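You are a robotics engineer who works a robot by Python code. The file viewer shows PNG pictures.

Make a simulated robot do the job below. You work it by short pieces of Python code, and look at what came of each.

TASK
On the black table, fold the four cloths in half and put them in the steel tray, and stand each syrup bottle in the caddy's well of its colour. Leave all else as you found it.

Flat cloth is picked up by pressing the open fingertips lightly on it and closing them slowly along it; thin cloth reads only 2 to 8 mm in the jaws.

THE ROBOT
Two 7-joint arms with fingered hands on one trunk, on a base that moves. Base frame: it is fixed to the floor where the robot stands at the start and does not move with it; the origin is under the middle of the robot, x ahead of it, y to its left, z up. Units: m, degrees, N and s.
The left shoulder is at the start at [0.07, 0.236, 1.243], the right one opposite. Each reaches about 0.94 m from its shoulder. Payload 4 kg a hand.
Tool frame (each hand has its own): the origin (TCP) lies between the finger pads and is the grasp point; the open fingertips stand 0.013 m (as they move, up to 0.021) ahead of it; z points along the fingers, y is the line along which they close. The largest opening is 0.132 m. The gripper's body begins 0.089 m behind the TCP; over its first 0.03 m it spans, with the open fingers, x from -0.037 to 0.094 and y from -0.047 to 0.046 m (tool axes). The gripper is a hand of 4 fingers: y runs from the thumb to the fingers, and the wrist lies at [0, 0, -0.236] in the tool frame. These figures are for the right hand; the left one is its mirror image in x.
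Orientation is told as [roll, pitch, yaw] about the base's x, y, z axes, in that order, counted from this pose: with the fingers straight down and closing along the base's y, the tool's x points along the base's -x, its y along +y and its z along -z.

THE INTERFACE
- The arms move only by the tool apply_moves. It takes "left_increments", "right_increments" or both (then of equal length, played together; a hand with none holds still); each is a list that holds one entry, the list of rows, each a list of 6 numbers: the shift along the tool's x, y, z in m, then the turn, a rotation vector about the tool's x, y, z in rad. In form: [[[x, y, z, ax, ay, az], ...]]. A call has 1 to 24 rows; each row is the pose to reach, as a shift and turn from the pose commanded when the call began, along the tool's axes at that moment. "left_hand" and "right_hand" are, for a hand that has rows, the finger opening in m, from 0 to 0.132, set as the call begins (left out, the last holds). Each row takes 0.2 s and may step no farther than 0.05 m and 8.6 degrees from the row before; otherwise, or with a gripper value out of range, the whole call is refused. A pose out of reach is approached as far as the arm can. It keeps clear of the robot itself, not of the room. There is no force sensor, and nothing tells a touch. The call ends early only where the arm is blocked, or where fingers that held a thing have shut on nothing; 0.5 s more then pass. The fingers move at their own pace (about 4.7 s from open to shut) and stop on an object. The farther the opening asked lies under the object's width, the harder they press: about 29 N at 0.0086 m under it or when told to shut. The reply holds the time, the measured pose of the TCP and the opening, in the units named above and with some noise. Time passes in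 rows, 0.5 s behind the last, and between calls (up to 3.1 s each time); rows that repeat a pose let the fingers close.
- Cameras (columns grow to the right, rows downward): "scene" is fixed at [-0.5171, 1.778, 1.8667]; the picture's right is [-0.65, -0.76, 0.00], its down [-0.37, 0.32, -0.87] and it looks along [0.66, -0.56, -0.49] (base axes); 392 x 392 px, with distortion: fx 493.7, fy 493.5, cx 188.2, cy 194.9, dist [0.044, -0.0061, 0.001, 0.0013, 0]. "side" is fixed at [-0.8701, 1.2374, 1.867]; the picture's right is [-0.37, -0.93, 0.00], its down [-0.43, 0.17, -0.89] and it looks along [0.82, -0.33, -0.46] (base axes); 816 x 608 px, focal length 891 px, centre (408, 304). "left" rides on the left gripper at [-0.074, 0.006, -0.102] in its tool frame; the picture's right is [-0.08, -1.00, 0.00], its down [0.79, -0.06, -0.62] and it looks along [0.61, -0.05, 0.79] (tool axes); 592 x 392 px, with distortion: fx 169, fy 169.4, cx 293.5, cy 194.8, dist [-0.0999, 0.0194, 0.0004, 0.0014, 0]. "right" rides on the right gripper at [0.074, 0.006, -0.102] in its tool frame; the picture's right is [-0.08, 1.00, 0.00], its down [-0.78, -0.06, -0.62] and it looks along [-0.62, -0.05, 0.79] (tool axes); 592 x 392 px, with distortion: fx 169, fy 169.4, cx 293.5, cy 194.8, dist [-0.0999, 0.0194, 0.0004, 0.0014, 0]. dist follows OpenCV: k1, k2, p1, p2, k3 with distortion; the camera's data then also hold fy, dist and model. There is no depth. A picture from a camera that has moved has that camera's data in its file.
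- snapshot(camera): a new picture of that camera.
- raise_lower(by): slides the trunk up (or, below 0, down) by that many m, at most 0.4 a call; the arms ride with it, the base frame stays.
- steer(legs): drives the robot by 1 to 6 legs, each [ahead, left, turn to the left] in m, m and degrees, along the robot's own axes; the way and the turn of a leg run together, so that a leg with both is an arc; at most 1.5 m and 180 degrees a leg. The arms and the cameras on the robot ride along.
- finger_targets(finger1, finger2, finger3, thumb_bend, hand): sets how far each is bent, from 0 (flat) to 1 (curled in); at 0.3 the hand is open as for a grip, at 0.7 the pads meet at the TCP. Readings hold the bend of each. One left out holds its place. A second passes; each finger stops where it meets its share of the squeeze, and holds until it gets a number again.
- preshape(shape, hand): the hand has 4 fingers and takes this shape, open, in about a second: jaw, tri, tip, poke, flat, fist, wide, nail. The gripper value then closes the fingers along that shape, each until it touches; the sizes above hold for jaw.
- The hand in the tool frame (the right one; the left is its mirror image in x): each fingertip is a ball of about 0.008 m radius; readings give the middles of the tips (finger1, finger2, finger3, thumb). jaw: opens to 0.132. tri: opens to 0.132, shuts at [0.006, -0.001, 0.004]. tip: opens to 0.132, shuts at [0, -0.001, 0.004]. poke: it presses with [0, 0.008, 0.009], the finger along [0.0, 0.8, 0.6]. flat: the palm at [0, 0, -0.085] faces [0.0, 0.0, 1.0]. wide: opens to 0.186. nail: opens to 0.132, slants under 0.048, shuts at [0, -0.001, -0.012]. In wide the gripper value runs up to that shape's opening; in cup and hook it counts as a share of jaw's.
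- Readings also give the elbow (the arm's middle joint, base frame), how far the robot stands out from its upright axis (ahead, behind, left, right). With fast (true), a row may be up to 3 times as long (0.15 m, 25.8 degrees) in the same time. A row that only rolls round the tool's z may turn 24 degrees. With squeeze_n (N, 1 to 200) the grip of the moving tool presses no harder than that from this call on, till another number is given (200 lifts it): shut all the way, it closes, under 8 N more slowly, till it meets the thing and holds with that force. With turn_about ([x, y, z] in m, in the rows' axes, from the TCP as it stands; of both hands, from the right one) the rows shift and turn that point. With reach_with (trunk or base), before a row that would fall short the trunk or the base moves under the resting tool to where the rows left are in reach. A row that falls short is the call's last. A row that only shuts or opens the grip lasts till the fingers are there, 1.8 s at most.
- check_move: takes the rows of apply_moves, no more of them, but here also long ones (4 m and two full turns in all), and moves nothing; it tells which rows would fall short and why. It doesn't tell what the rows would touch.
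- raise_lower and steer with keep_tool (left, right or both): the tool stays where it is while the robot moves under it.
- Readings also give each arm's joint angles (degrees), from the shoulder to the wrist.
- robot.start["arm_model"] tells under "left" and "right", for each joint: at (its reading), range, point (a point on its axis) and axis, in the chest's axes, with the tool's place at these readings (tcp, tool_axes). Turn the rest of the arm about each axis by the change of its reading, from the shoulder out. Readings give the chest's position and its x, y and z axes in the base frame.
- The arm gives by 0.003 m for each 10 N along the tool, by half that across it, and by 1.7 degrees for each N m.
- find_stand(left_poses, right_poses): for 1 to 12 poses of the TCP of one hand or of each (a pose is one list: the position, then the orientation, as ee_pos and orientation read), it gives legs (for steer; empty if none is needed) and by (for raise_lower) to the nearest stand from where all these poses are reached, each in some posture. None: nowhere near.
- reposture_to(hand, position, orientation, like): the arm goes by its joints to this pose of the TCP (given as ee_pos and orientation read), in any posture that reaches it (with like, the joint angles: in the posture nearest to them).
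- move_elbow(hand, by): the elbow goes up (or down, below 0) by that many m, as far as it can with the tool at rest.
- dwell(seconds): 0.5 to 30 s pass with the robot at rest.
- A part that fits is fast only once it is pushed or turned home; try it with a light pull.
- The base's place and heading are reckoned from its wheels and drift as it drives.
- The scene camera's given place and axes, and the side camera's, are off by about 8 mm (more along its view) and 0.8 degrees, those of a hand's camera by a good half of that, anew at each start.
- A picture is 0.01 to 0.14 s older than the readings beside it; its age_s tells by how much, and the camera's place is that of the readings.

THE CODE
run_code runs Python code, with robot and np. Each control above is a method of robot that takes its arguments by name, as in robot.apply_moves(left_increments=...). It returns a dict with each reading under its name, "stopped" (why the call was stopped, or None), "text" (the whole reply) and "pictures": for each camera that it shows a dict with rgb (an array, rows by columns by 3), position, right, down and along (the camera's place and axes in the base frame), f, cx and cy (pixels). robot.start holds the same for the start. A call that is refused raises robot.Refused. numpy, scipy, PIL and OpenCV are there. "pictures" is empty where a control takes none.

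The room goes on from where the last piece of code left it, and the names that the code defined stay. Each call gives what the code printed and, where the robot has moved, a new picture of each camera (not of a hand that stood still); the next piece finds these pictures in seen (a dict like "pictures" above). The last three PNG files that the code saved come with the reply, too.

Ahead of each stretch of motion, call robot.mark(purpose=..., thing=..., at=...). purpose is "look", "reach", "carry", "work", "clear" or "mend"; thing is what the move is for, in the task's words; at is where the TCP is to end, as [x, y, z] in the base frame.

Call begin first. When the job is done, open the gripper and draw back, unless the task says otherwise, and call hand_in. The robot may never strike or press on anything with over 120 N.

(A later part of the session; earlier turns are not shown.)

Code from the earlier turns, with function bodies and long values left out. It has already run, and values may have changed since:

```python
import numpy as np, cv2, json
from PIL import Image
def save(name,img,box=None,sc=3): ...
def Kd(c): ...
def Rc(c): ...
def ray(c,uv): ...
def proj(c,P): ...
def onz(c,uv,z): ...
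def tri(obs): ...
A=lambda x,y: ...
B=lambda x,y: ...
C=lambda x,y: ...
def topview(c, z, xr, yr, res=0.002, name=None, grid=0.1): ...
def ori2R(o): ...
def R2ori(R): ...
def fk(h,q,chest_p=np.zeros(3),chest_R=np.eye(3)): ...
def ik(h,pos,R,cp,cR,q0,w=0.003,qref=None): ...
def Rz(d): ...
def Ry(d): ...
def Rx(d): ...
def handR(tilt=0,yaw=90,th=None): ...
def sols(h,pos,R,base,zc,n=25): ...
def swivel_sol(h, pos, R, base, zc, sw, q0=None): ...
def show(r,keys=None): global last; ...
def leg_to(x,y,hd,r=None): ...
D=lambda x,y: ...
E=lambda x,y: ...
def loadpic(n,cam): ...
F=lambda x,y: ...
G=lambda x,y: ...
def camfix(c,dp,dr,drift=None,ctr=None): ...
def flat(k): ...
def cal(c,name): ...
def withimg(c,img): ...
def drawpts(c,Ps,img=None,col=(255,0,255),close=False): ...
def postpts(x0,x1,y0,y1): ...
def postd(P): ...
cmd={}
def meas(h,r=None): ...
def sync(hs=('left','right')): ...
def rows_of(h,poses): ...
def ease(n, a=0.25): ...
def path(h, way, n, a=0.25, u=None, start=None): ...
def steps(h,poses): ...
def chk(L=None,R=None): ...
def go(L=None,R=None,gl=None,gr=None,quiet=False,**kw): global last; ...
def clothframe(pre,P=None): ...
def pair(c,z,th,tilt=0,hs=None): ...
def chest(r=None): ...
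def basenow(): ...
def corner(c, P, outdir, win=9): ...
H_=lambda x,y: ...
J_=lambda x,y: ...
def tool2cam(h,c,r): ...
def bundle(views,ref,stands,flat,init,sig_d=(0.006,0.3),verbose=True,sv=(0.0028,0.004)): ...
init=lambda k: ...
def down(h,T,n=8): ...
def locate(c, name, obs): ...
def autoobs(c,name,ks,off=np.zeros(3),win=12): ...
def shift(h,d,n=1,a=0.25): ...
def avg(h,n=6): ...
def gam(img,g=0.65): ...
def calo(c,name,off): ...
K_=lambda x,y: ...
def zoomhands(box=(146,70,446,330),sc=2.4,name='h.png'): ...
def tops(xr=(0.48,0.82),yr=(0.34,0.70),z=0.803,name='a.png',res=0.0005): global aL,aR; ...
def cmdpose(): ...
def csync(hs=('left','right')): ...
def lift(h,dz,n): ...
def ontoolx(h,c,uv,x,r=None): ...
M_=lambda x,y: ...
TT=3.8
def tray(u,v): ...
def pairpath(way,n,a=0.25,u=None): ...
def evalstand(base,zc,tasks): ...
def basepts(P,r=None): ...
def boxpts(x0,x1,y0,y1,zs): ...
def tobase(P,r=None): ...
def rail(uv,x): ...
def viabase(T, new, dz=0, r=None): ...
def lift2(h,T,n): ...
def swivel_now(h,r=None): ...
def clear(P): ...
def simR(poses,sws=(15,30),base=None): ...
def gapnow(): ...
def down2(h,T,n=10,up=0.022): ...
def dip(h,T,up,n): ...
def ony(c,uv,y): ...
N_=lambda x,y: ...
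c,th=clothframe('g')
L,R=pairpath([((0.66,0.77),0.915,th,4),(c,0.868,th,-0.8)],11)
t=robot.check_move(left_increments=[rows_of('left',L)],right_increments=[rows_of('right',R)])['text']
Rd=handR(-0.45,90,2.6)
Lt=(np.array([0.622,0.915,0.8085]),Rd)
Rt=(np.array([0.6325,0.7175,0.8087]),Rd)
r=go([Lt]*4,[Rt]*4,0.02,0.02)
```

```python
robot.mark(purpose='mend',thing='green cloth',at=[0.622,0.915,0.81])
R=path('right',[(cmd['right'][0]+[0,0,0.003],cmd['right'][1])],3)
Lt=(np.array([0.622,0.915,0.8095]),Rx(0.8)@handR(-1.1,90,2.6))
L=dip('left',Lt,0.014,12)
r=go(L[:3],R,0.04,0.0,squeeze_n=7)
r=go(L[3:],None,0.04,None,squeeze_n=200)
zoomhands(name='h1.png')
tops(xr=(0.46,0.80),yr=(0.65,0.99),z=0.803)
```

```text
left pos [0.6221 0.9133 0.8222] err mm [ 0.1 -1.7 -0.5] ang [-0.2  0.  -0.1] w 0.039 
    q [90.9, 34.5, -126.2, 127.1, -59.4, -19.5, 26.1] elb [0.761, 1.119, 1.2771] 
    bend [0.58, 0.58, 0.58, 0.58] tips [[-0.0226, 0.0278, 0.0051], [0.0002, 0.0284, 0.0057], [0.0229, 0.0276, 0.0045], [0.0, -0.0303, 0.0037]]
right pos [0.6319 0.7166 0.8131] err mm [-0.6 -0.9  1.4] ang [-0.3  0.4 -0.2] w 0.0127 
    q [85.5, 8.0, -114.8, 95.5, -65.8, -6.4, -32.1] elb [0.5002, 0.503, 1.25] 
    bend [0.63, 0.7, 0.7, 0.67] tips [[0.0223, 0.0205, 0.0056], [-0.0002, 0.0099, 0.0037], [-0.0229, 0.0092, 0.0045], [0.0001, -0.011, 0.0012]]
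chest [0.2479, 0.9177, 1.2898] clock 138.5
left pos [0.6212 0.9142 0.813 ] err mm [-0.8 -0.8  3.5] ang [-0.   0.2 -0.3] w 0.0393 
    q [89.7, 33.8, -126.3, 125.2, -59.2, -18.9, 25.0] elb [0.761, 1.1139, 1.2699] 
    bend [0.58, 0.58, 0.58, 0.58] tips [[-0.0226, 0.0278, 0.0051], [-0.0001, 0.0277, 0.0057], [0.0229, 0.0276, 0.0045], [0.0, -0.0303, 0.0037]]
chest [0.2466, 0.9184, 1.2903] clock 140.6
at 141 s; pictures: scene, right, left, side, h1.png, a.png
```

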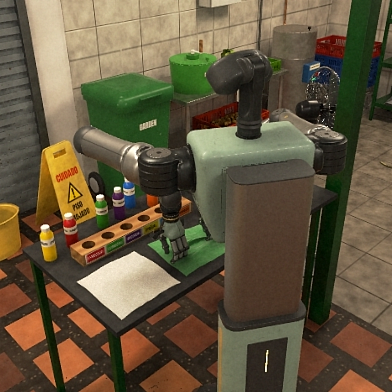

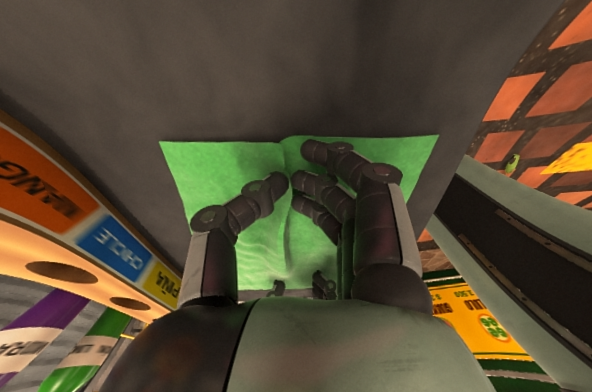

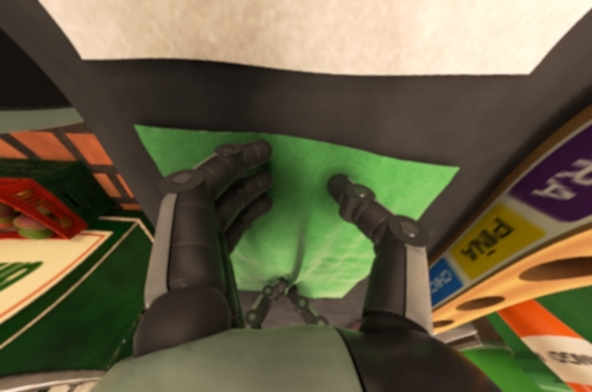

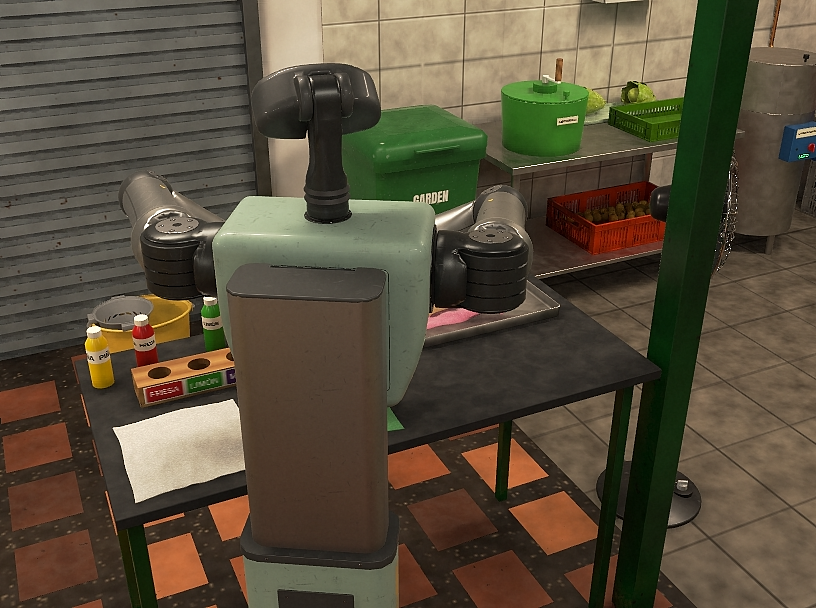

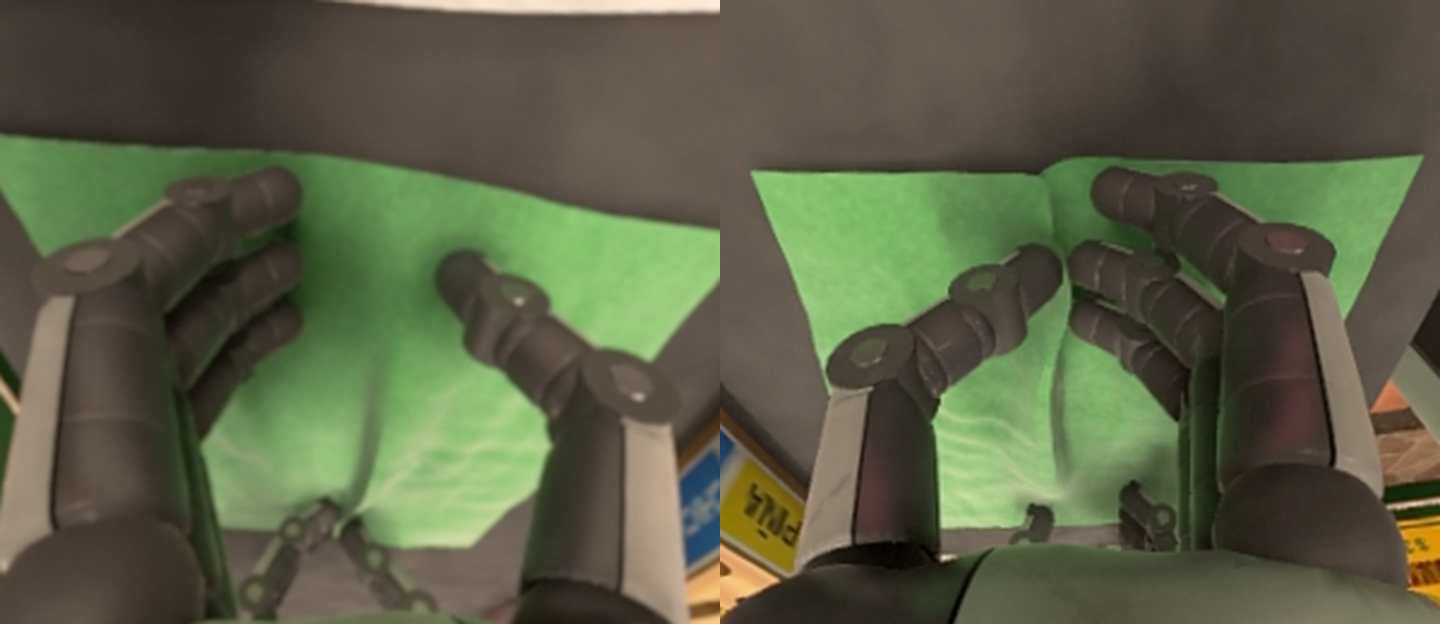

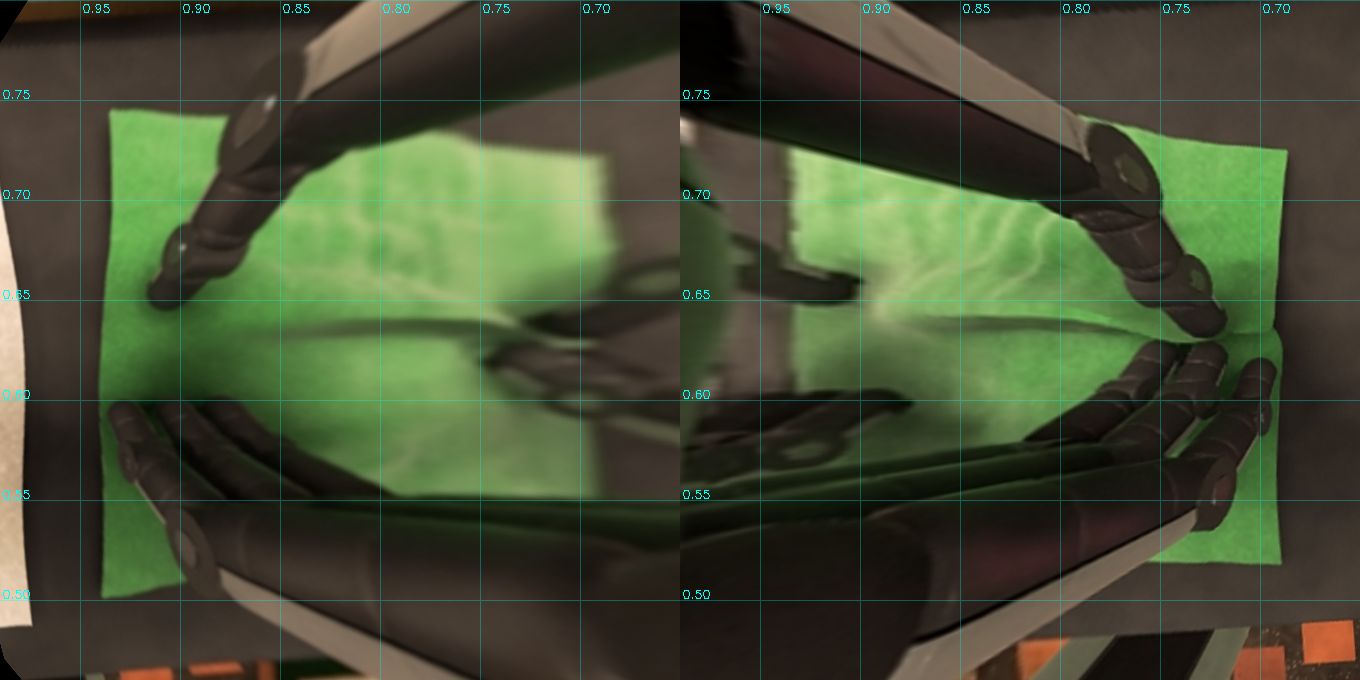

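```python
import inspect
robot.mark(purpose='reach',thing='green cloth',at=[0.622,0.915,0.81])
T=(np.array([0.622,0.915,0.8095]),Rx(0.8)@handR(-1.3,90,2.6))
r=go([T]*3,None,0.024)
zoomhands()
tops(xr=(0.46,0.80),yr=(0.65,0.99))
```

```text
left pos [0.6191 0.9139 0.8124] err mm [-2.9 -1.1  2.9] ang [ 0.2  0.3 -0.3] w 0.0304 
    q [89.6, 33.6, -126.3, 125.1, -59.2, -18.5, 25.1] elb [0.7611, 1.1139, 1.2689] 
    bend [0.6, 0.63, 0.6, 0.62] tips [[-0.0221, 0.0254, 0.0052], [0.0002, 0.0186, 0.0036], [0.0228, 0.0249, 0.005], [-0.0001, -0.0215, 0.0037]]
chest [0.2461, 0.9183, 1.2901] clock 141.7
at 143 s; pictures: scene, left, side, h.png, a.png
```

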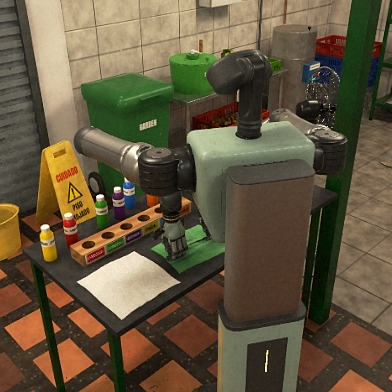

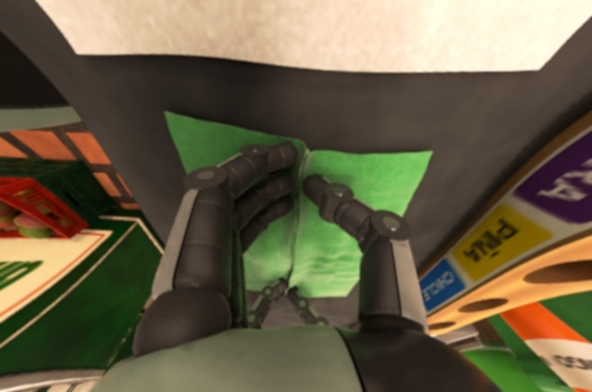

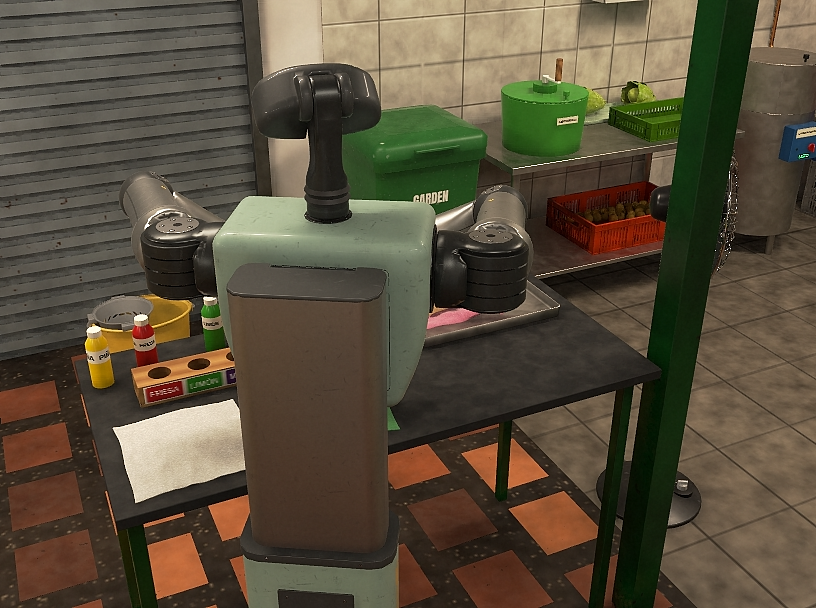

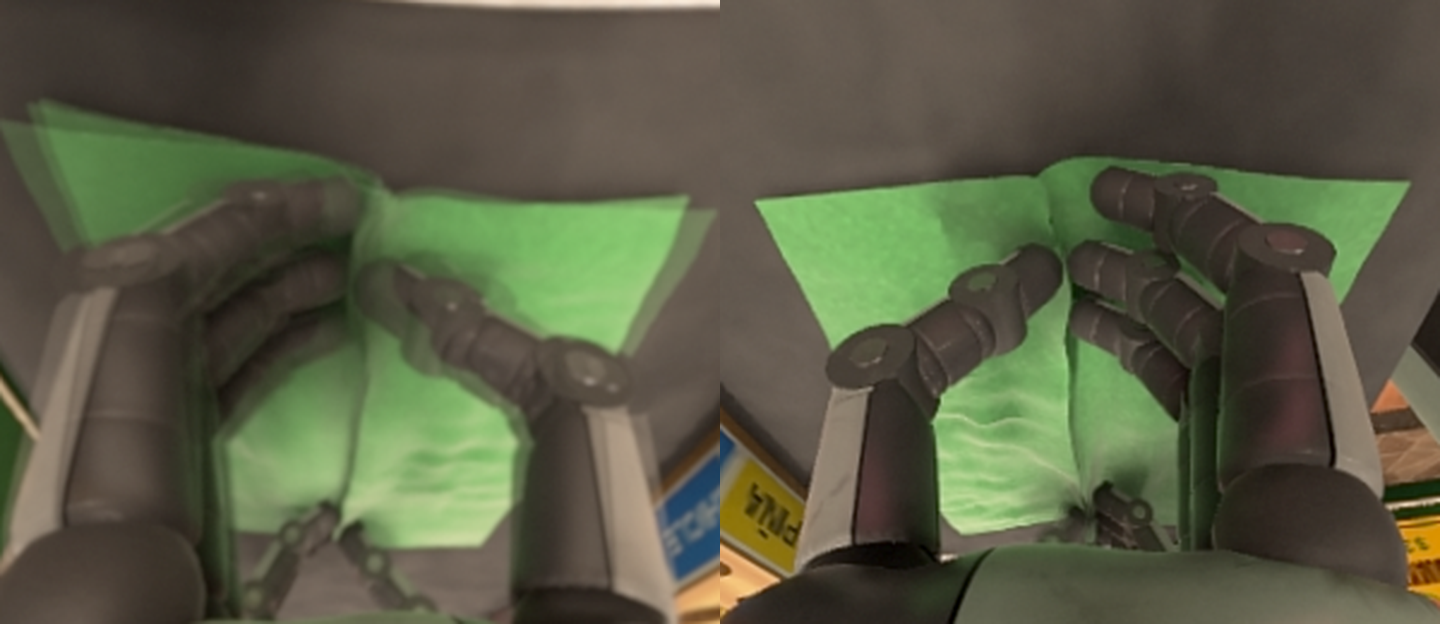

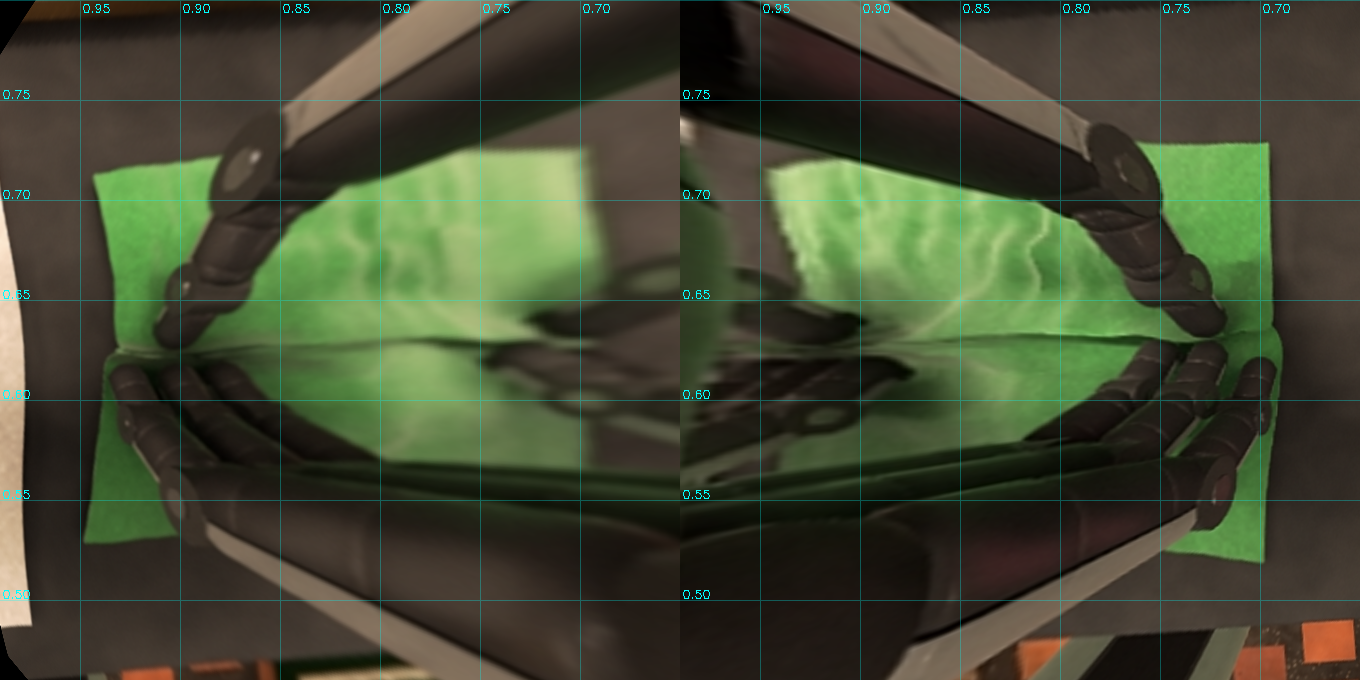

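```python
r=robot.snapshot(camera='left')
for k in r:
    if k not in('pictures','text'): print(k,r[k])
zoomhands()
```

```text
stopped None
taken
at 143 s; pictures: h.png
```

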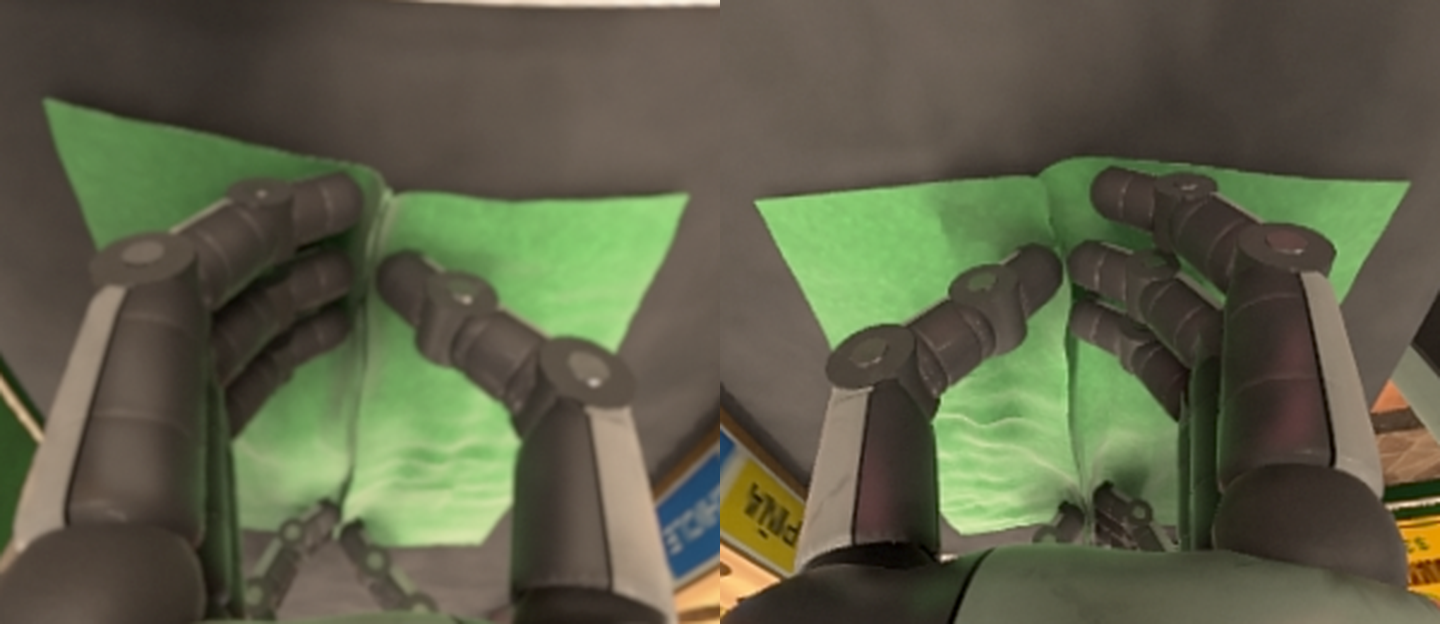

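```python
robot.mark(purpose='reach',thing='green cloth',at=[0.621,0.915,0.812])
T=(np.array([0.621,0.9145,0.812]),Rx(0.4)@handR(-0.8,90,2.6))
r=go([T]*3,None,0.0,squeeze_n=7)
zoomhands()
```

```text
left pos [0.6202 0.913  0.8123] err mm [-0.8 -1.5  0.3] ang [-0.   0.3 -0.2] w 0.0091 
    q [89.5, 33.9, -126.3, 125.4, -59.0, -19.5, 25.1] elb [0.7609, 1.115, 1.269] 
    bend [0.69, 0.69, 0.69, 0.68] tips [[-0.0225, 0.01, 0.0046], [0.0005, 0.0102, 0.0039], [0.0224, 0.0105, 0.0041], [0.0001, -0.0098, 0.0019]]
chest [0.2473, 0.9176, 1.2901] clock 143.7
at 144 s; pictures: scene, left, side, h.png
```

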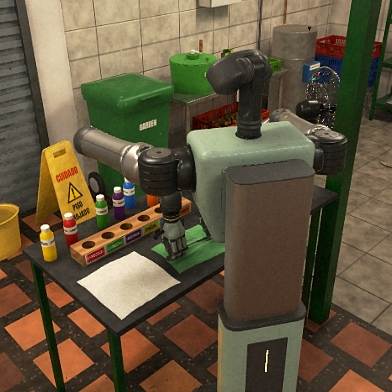

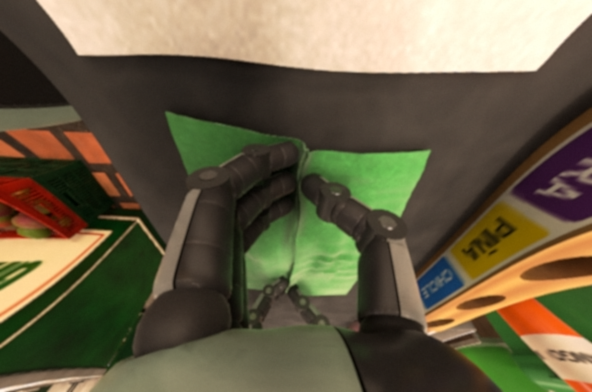

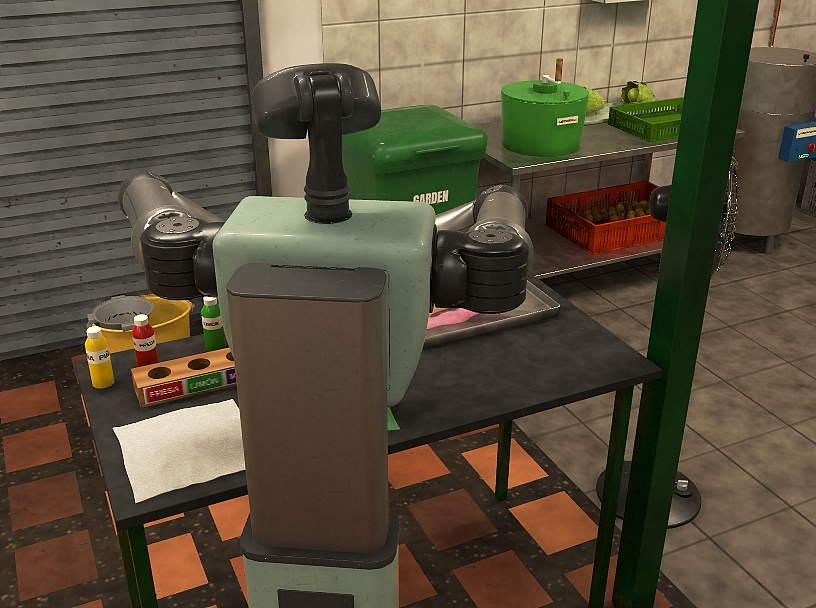

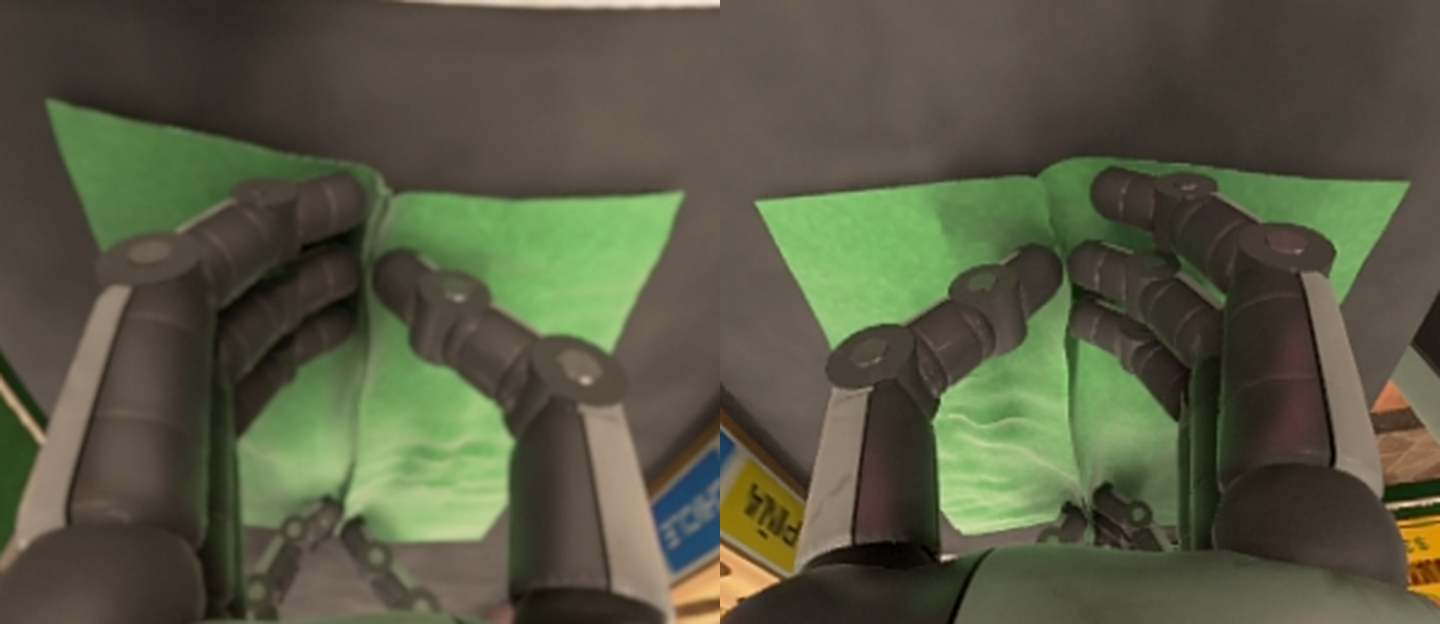

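```python
HS=0.0975
robot.mark(purpose='work',thing='green cloth',at=[0.626,0.80,0.97])
TL,TR=pair((0.626,0.80),0.97,3.5,0)
L=lift2('left',TL,10);R=lift2('right',TR,10)
print(simR(R))
r=go(L,R)
zoomhands(box=(96,20,496,392),sc=1.8)
```

```text
[0.632 0.718 0.814]  | sw15 gap 0.401 elb [0.5  0.5  1.24] e0.000 | sw30 gap 0.423 elb [0.51 0.52 1.29] e0.000
[0.632 0.718 0.819]  | sw15 gap 0.400 elb [0.5  0.5  1.25] e0.000 | sw30 gap 0.422 elb [0.51 0.52 1.3 ] e0.000
[0.632 0.718 0.829]  | sw15 gap 0.399 elb [0.5  0.5  1.25] e0.000 | sw30 gap 0.420 elb [0.51 0.52 1.3 ] e0.000
[0.632 0.717 0.845]  | sw15 gap 0.396 elb [0.5  0.5  1.26] e0.000 | sw30 gap 0.418 elb [0.51 0.52 1.32] e0.000
[0.632 0.716 0.865]  | sw15 gap 0.392 elb [0.5  0.49 1.28] e0.000 | sw30 gap 0.414 elb [0.51 0.51 1.33] e0.000
[0.632 0.713 0.888]  | sw15 gap 0.387 elb [0.49 0.49 1.29] e0.000 | sw30 gap 0.409 elb [0.5  0.51 1.35] e0.000
[0.632 0.71  0.916]  | sw15 gap 0.383 elb [0.49 0.48 1.31] e0.000 | sw30 gap 0.404 elb [0.49 0.5  1.37] e0.000
[0.632 0.706 0.942]  | sw15 gap 0.379 elb [0.48 0.48 1.33] e0.000 | sw30 gap 0.400 elb [0.49 0.5  1.38] e0.000
[0.632 0.704 0.961]  | sw15 gap 0.376 elb [0.48 0.47 1.34] e0.000 | sw30 gap 0.398 elb [0.48 0.5  1.4 ] e0.000
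[0.632 0.703 0.97 ]  | sw15 gap 0.375 elb [0.48 0.47 1.35] e0.000 | sw30 gap 0.397 elb [0.48 0.49 1.4 ] e0.000
None
left pos [0.6208 0.8957 0.9692] err mm [ 0.8 -1.6 -0.8] ang [ 0.1  0.3 -0.2] w 0.0072 
    q [110.2, 35.6, -114.4, 139.3, -69.6, 1.7, 40.6] elb [0.749, 1.1281, 1.3819] 
    bend [0.7, 0.69, 0.7, 0.68] tips [[-0.0229, 0.0093, 0.0043], [0.0005, 0.0097, 0.005], [0.0225, 0.0092, 0.0042], [0.0003, -0.0093, 0.0023]]
right pos [0.6328 0.7021 0.9689] err mm [ 0.8 -0.6 -1.1] ang [0.2 0.2 0. ] w 0.0025 
    q [106.6, 13.0, -110.7, 109.5, -68.7, 9.8, -24.9] elb [0.476, 0.482, 1.3789] 
    bend [0.71, 0.69, 0.72, 0.69] tips [[0.0229, 0.0075, 0.0043], [0.0004, 0.0087, 0.0067], [-0.0224, 0.0032, 0.0025], [0.0001, -0.0094, 0.002]]
chest [0.249, 0.9173, 1.2904] clock 146.2
at 147 s; pictures: scene, right, left, side, h.png
```

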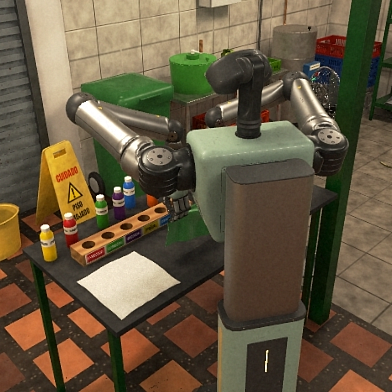

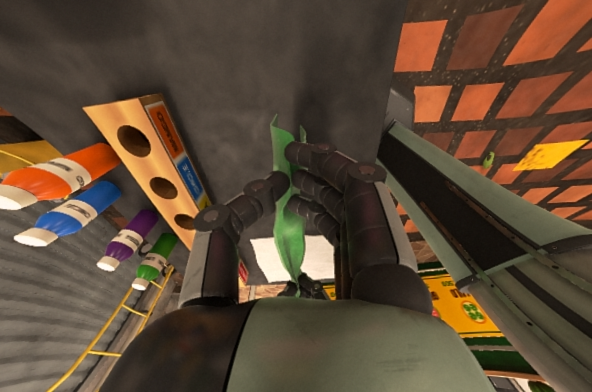

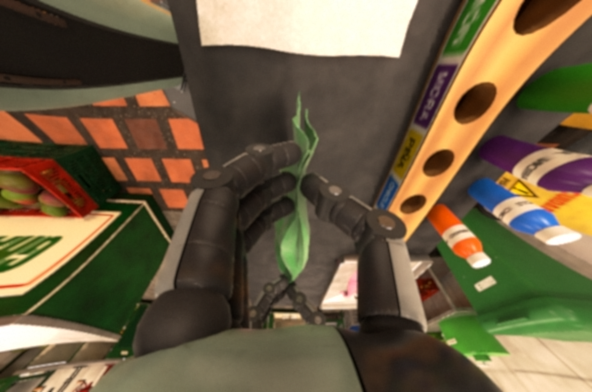

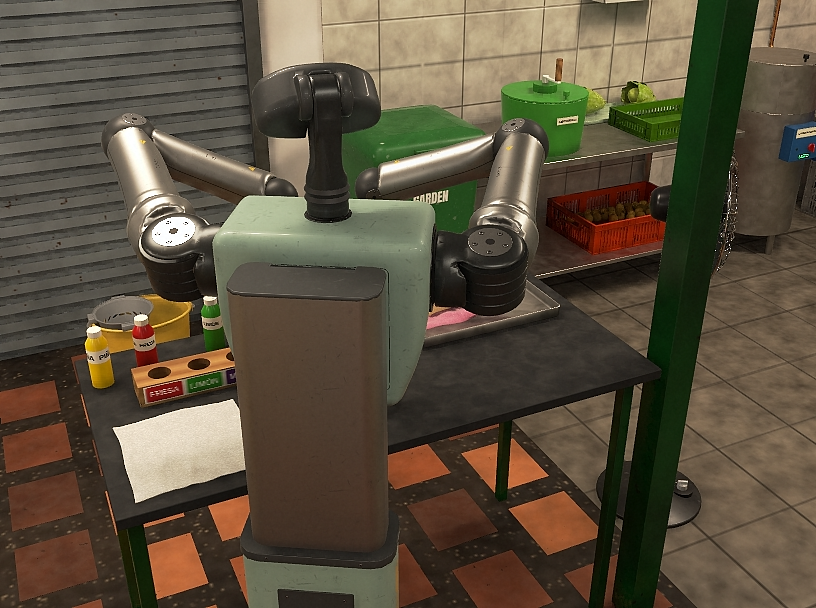

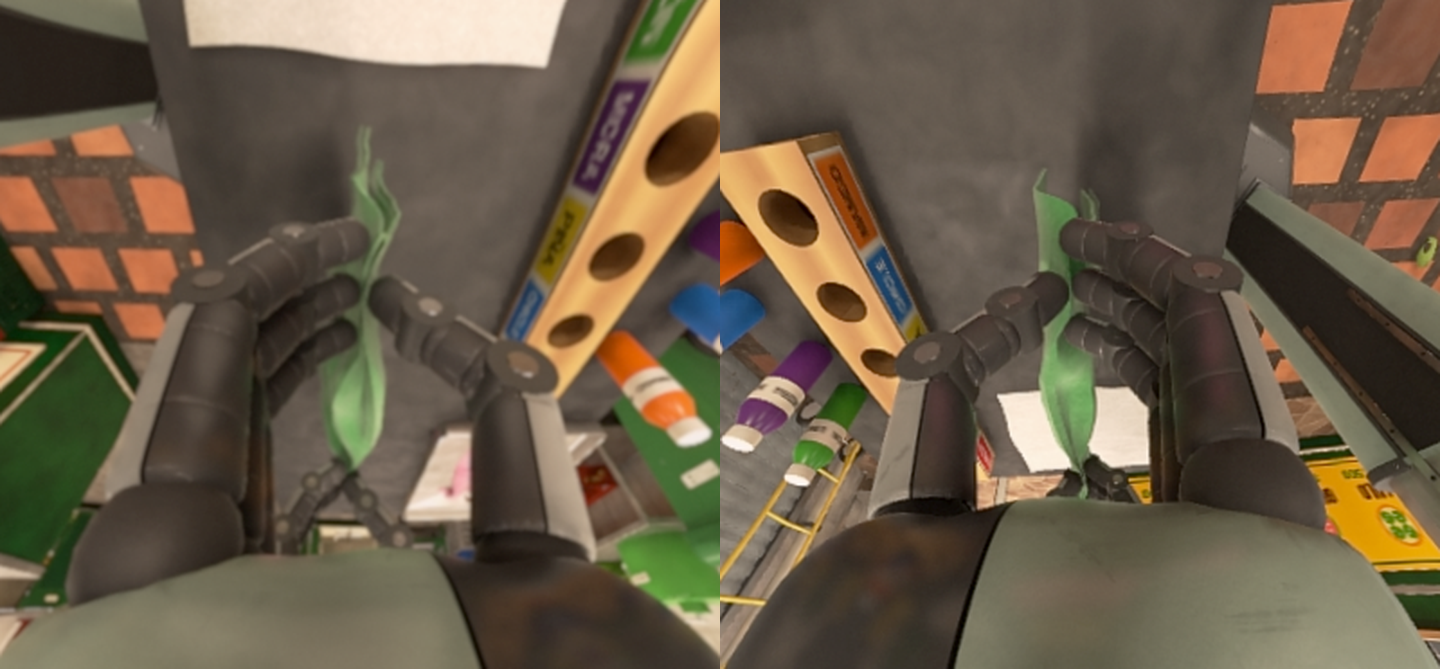

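```python
gA_L=avg('left',5);gA_R=avg('right',5)
robot.mark(purpose='carry',thing='green cloth',at=[0.77,0.56,0.97])
lg=leg_to(0.392,0.70,-30);print(lg)
r=robot.steer(legs=[lg]);show(r);sync()
print(gapnow())
```

```text
[0.230240150505028, -0.12154892522576716, -3.1999999999999993]
clock 150.2
left_ee_pos [0.7642, 0.6578, 0.9685]
left_orientation [0.2, 0.1, 90.3]
left_grip_width 0.0072
left_joint angles [110.1, 35.6, -114.4, 139.6, -69.6, 1.3, 40.8]
left_elbow [0.904, 0.884, 1.381]
right_ee_pos [0.7663, 0.4632, 0.9682]
right_orientation [0.0, 0.0, 90.4]
right_grip_width 0.0025
right_joint angles [106.7, 12.9, -110.8, 109.6, -68.8, 9.5, -24.8]
right_elbow [0.5979, 0.2532, 1.3791]
robot x, y, heading [0.3879, 0.6977, -29.8]
chest position [0.3949, 0.6983, 1.2906]
0.15016353857088935
at 150 s; pictures: scene, right, left, side
```

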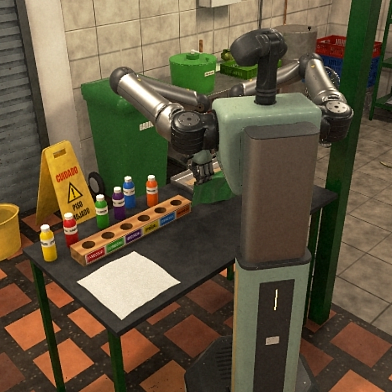

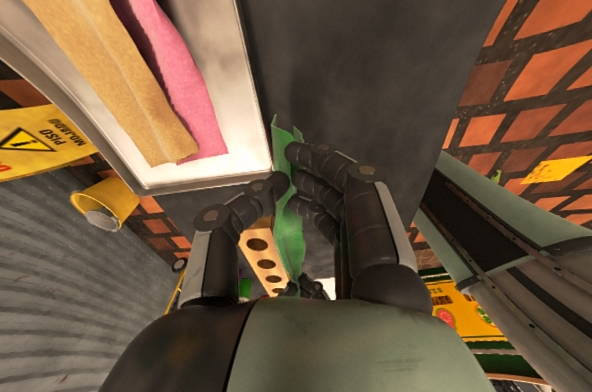

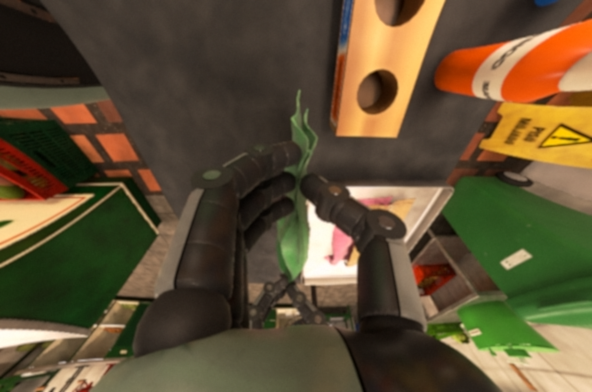

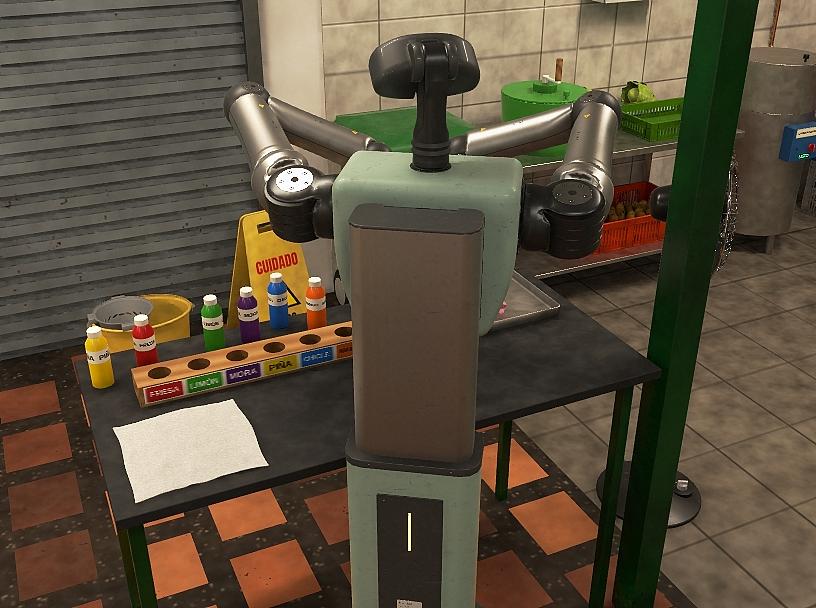

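```python
gB_L=avg('left',5);gB_R=avg('right',5);sB=avg('side',5);scB=avg('scene',5)
tops(xr=(0.76,1.14),yr=(0.12,0.60),z=0.826,res=0.0007)
im=Image.open('a.png');print(im.size)
print([tray(u,v).round(3) for u,v in((-.14,.197),(.14,.197),(-.14,-.197),(.14,-.197))])
save('b.png',scB['rgb'],(150,130,270,230),8)
```

```text
(1372, 543)
[array([0.798, 0.547]), array([1.078, 0.566]), array([0.825, 0.154]), array([1.104, 0.173])]
at 152 s; pictures: a.png, b.png
```

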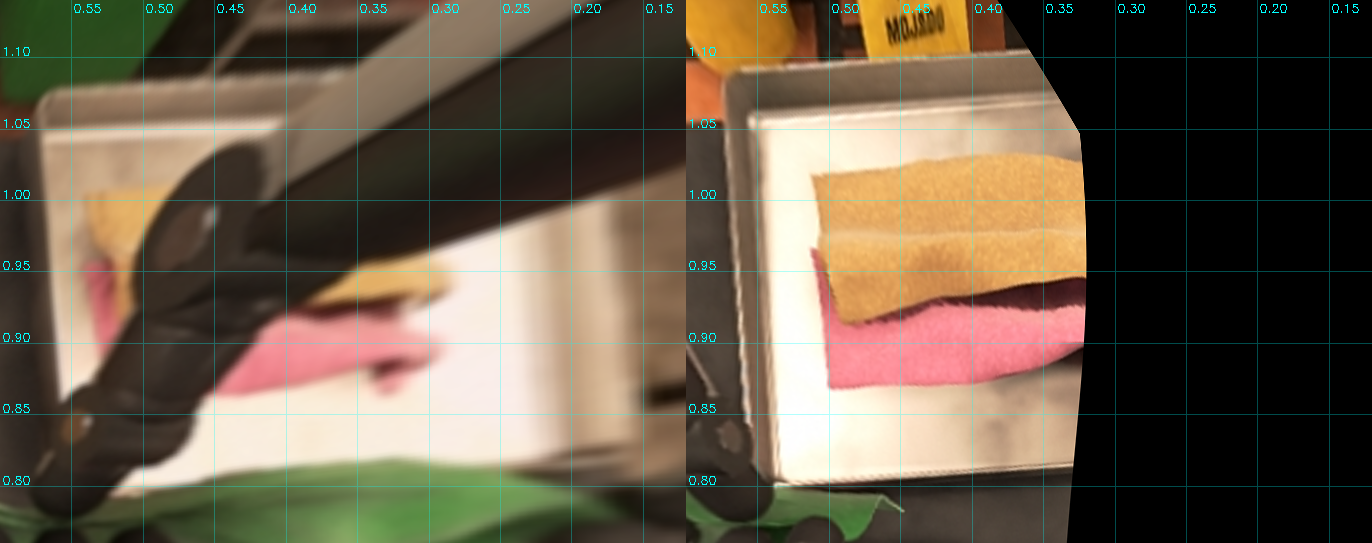

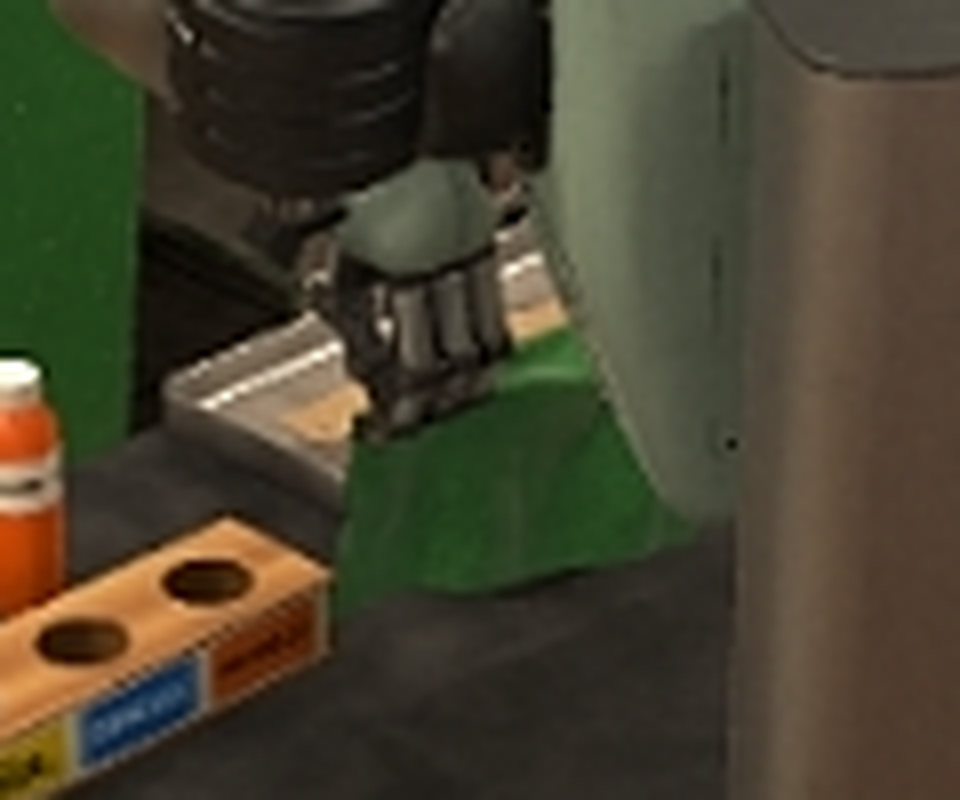

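```python
V0=0.022
way=[(tray(0.0,V0+0.02),0.975,TT,22),(tray(0.135,V0),0.96,TT,42),(tray(0.188,V0),0.945,TT,46),(tray(0.182,V0),0.91,TT,46),(tray(0.11,V0),0.899,TT,44)]
L,R=pairpath(way,22)
print(steps('left',L) if 'steps' in globals() else '')
chk(L,R)
simR(R[::3])
```

```text
(np.float64(0.0342), np.float64(4.46))
left 22 (np.float64(0.0342), np.float64(4.46))
right 22 (np.float64(0.0342), np.float64(4.46))
every row is in reach
left fingertips at the last pose, as now bent (base frame): [[1.047, 0.51, 0.891], [1.049, 0.487, 0.889], [1.05, 0.464, 0.891], [1.06, 0.488, 0.905]]
right fingertips at the last pose, as now bent (base frame): [[1.065, 0.27, 0.892], [1.063, 0.293, 0.889], [1.064, 0.316, 0.896], [1.073, 0.293, 0.905]]
[0.77  0.457 0.969]  | sw15 gap 0.138 elb [0.6  0.24 1.35] e0.000 | sw30 gap 0.159 elb [0.6  0.26 1.4 ] e0.000
[0.807 0.406 0.972]  | sw15 gap 0.114 elb [0.58 0.21 1.34] e0.000 | sw30 gap 0.135 elb [0.58 0.24 1.4 ] e0.000
[0.876 0.339 0.975]  | sw15 gap 0.098 elb [0.56 0.2  1.34] e0.000 | sw30 gap 0.117 elb [0.57 0.22 1.39] e0.000
[0.954 0.305 0.975]  | sw15 gap 0.108 elb [0.57 0.21 1.32] e0.000 | sw30 gap 0.122 elb [0.58 0.22 1.36] e0.000
[1.044 0.295 0.967]  | sw15 gap 0.126 elb [0.59 0.23 1.29] e0.000 | sw30 gap 0.138 elb [0.6  0.24 1.33] e0.000
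[1.141 0.297 0.949]  | sw15 gap 0.208 elb [0.64 0.31 1.24] e0.000 | sw30 gap 0.210 elb [0.65 0.31 1.26] e0.000
[1.113 0.295 0.902]  | sw15 gap 0.180 elb [0.63 0.28 1.22] e0.000 | sw30 gap 0.186 elb [0.63 0.28 1.24] e0.000
[1.066 0.292 0.899]  | sw15 gap 0.130 elb [0.59 0.23 1.23] e0.000 | sw30 gap 0.139 elb [0.6  0.24 1.26] e0.000
at 152 s; pictures: scene, side
```

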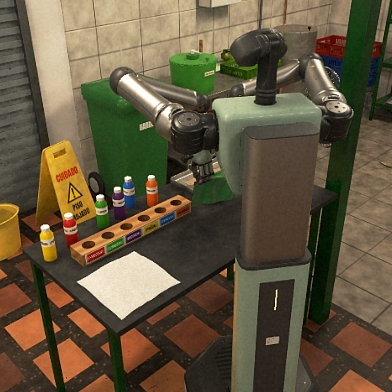

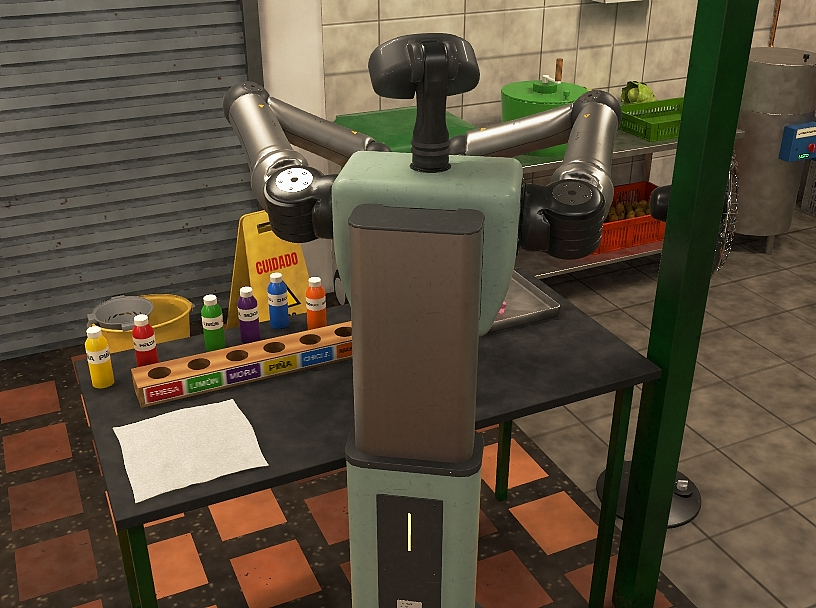

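```python
robot.mark(purpose='carry',thing='green cloth',at=[*map(float,tray(0.11,V0)),0.899])
r=go(L,R)
zoomhands(box=(96,0,496,372),sc=1.8)
```

```text
left pos [1.0518 0.4866 0.8992] err mm [-1.2  0.2  0.2] ang [ 0.2 -0.2  0.1] w 0.007 
    q [92.9, 5.3, -124.2, 78.5, -72.6, -32.6, 22.1] elb [0.8731, 0.7019, 1.292] 
    bend [0.7, 0.69, 0.7, 0.68] tips [[-0.0229, 0.0093, 0.0043], [0.0005, 0.0097, 0.005], [0.0225, 0.0092, 0.0042], [0.0003, -0.0093, 0.0023]]
right pos [1.0656 0.2914 0.8996] err mm [-0.3 -0.4  0.6] ang [0.1 0.2 0.2] w 0.0025 
    q [86.1, 15.7, -117.7, 62.9, -20.5, -4.7, -71.7] elb [0.595, 0.2341, 1.2539] 
    bend [0.71, 0.69, 0.72, 0.69] tips [[0.0229, 0.0075, 0.0043], [-0.0004, 0.0088, 0.0052], [-0.0224, 0.0032, 0.0025], [0.0001, -0.0094, 0.002]]
chest [0.3948, 0.6973, 1.2915] clock 156.7
at 157 s; pictures: scene, right, left, side, h.png
```

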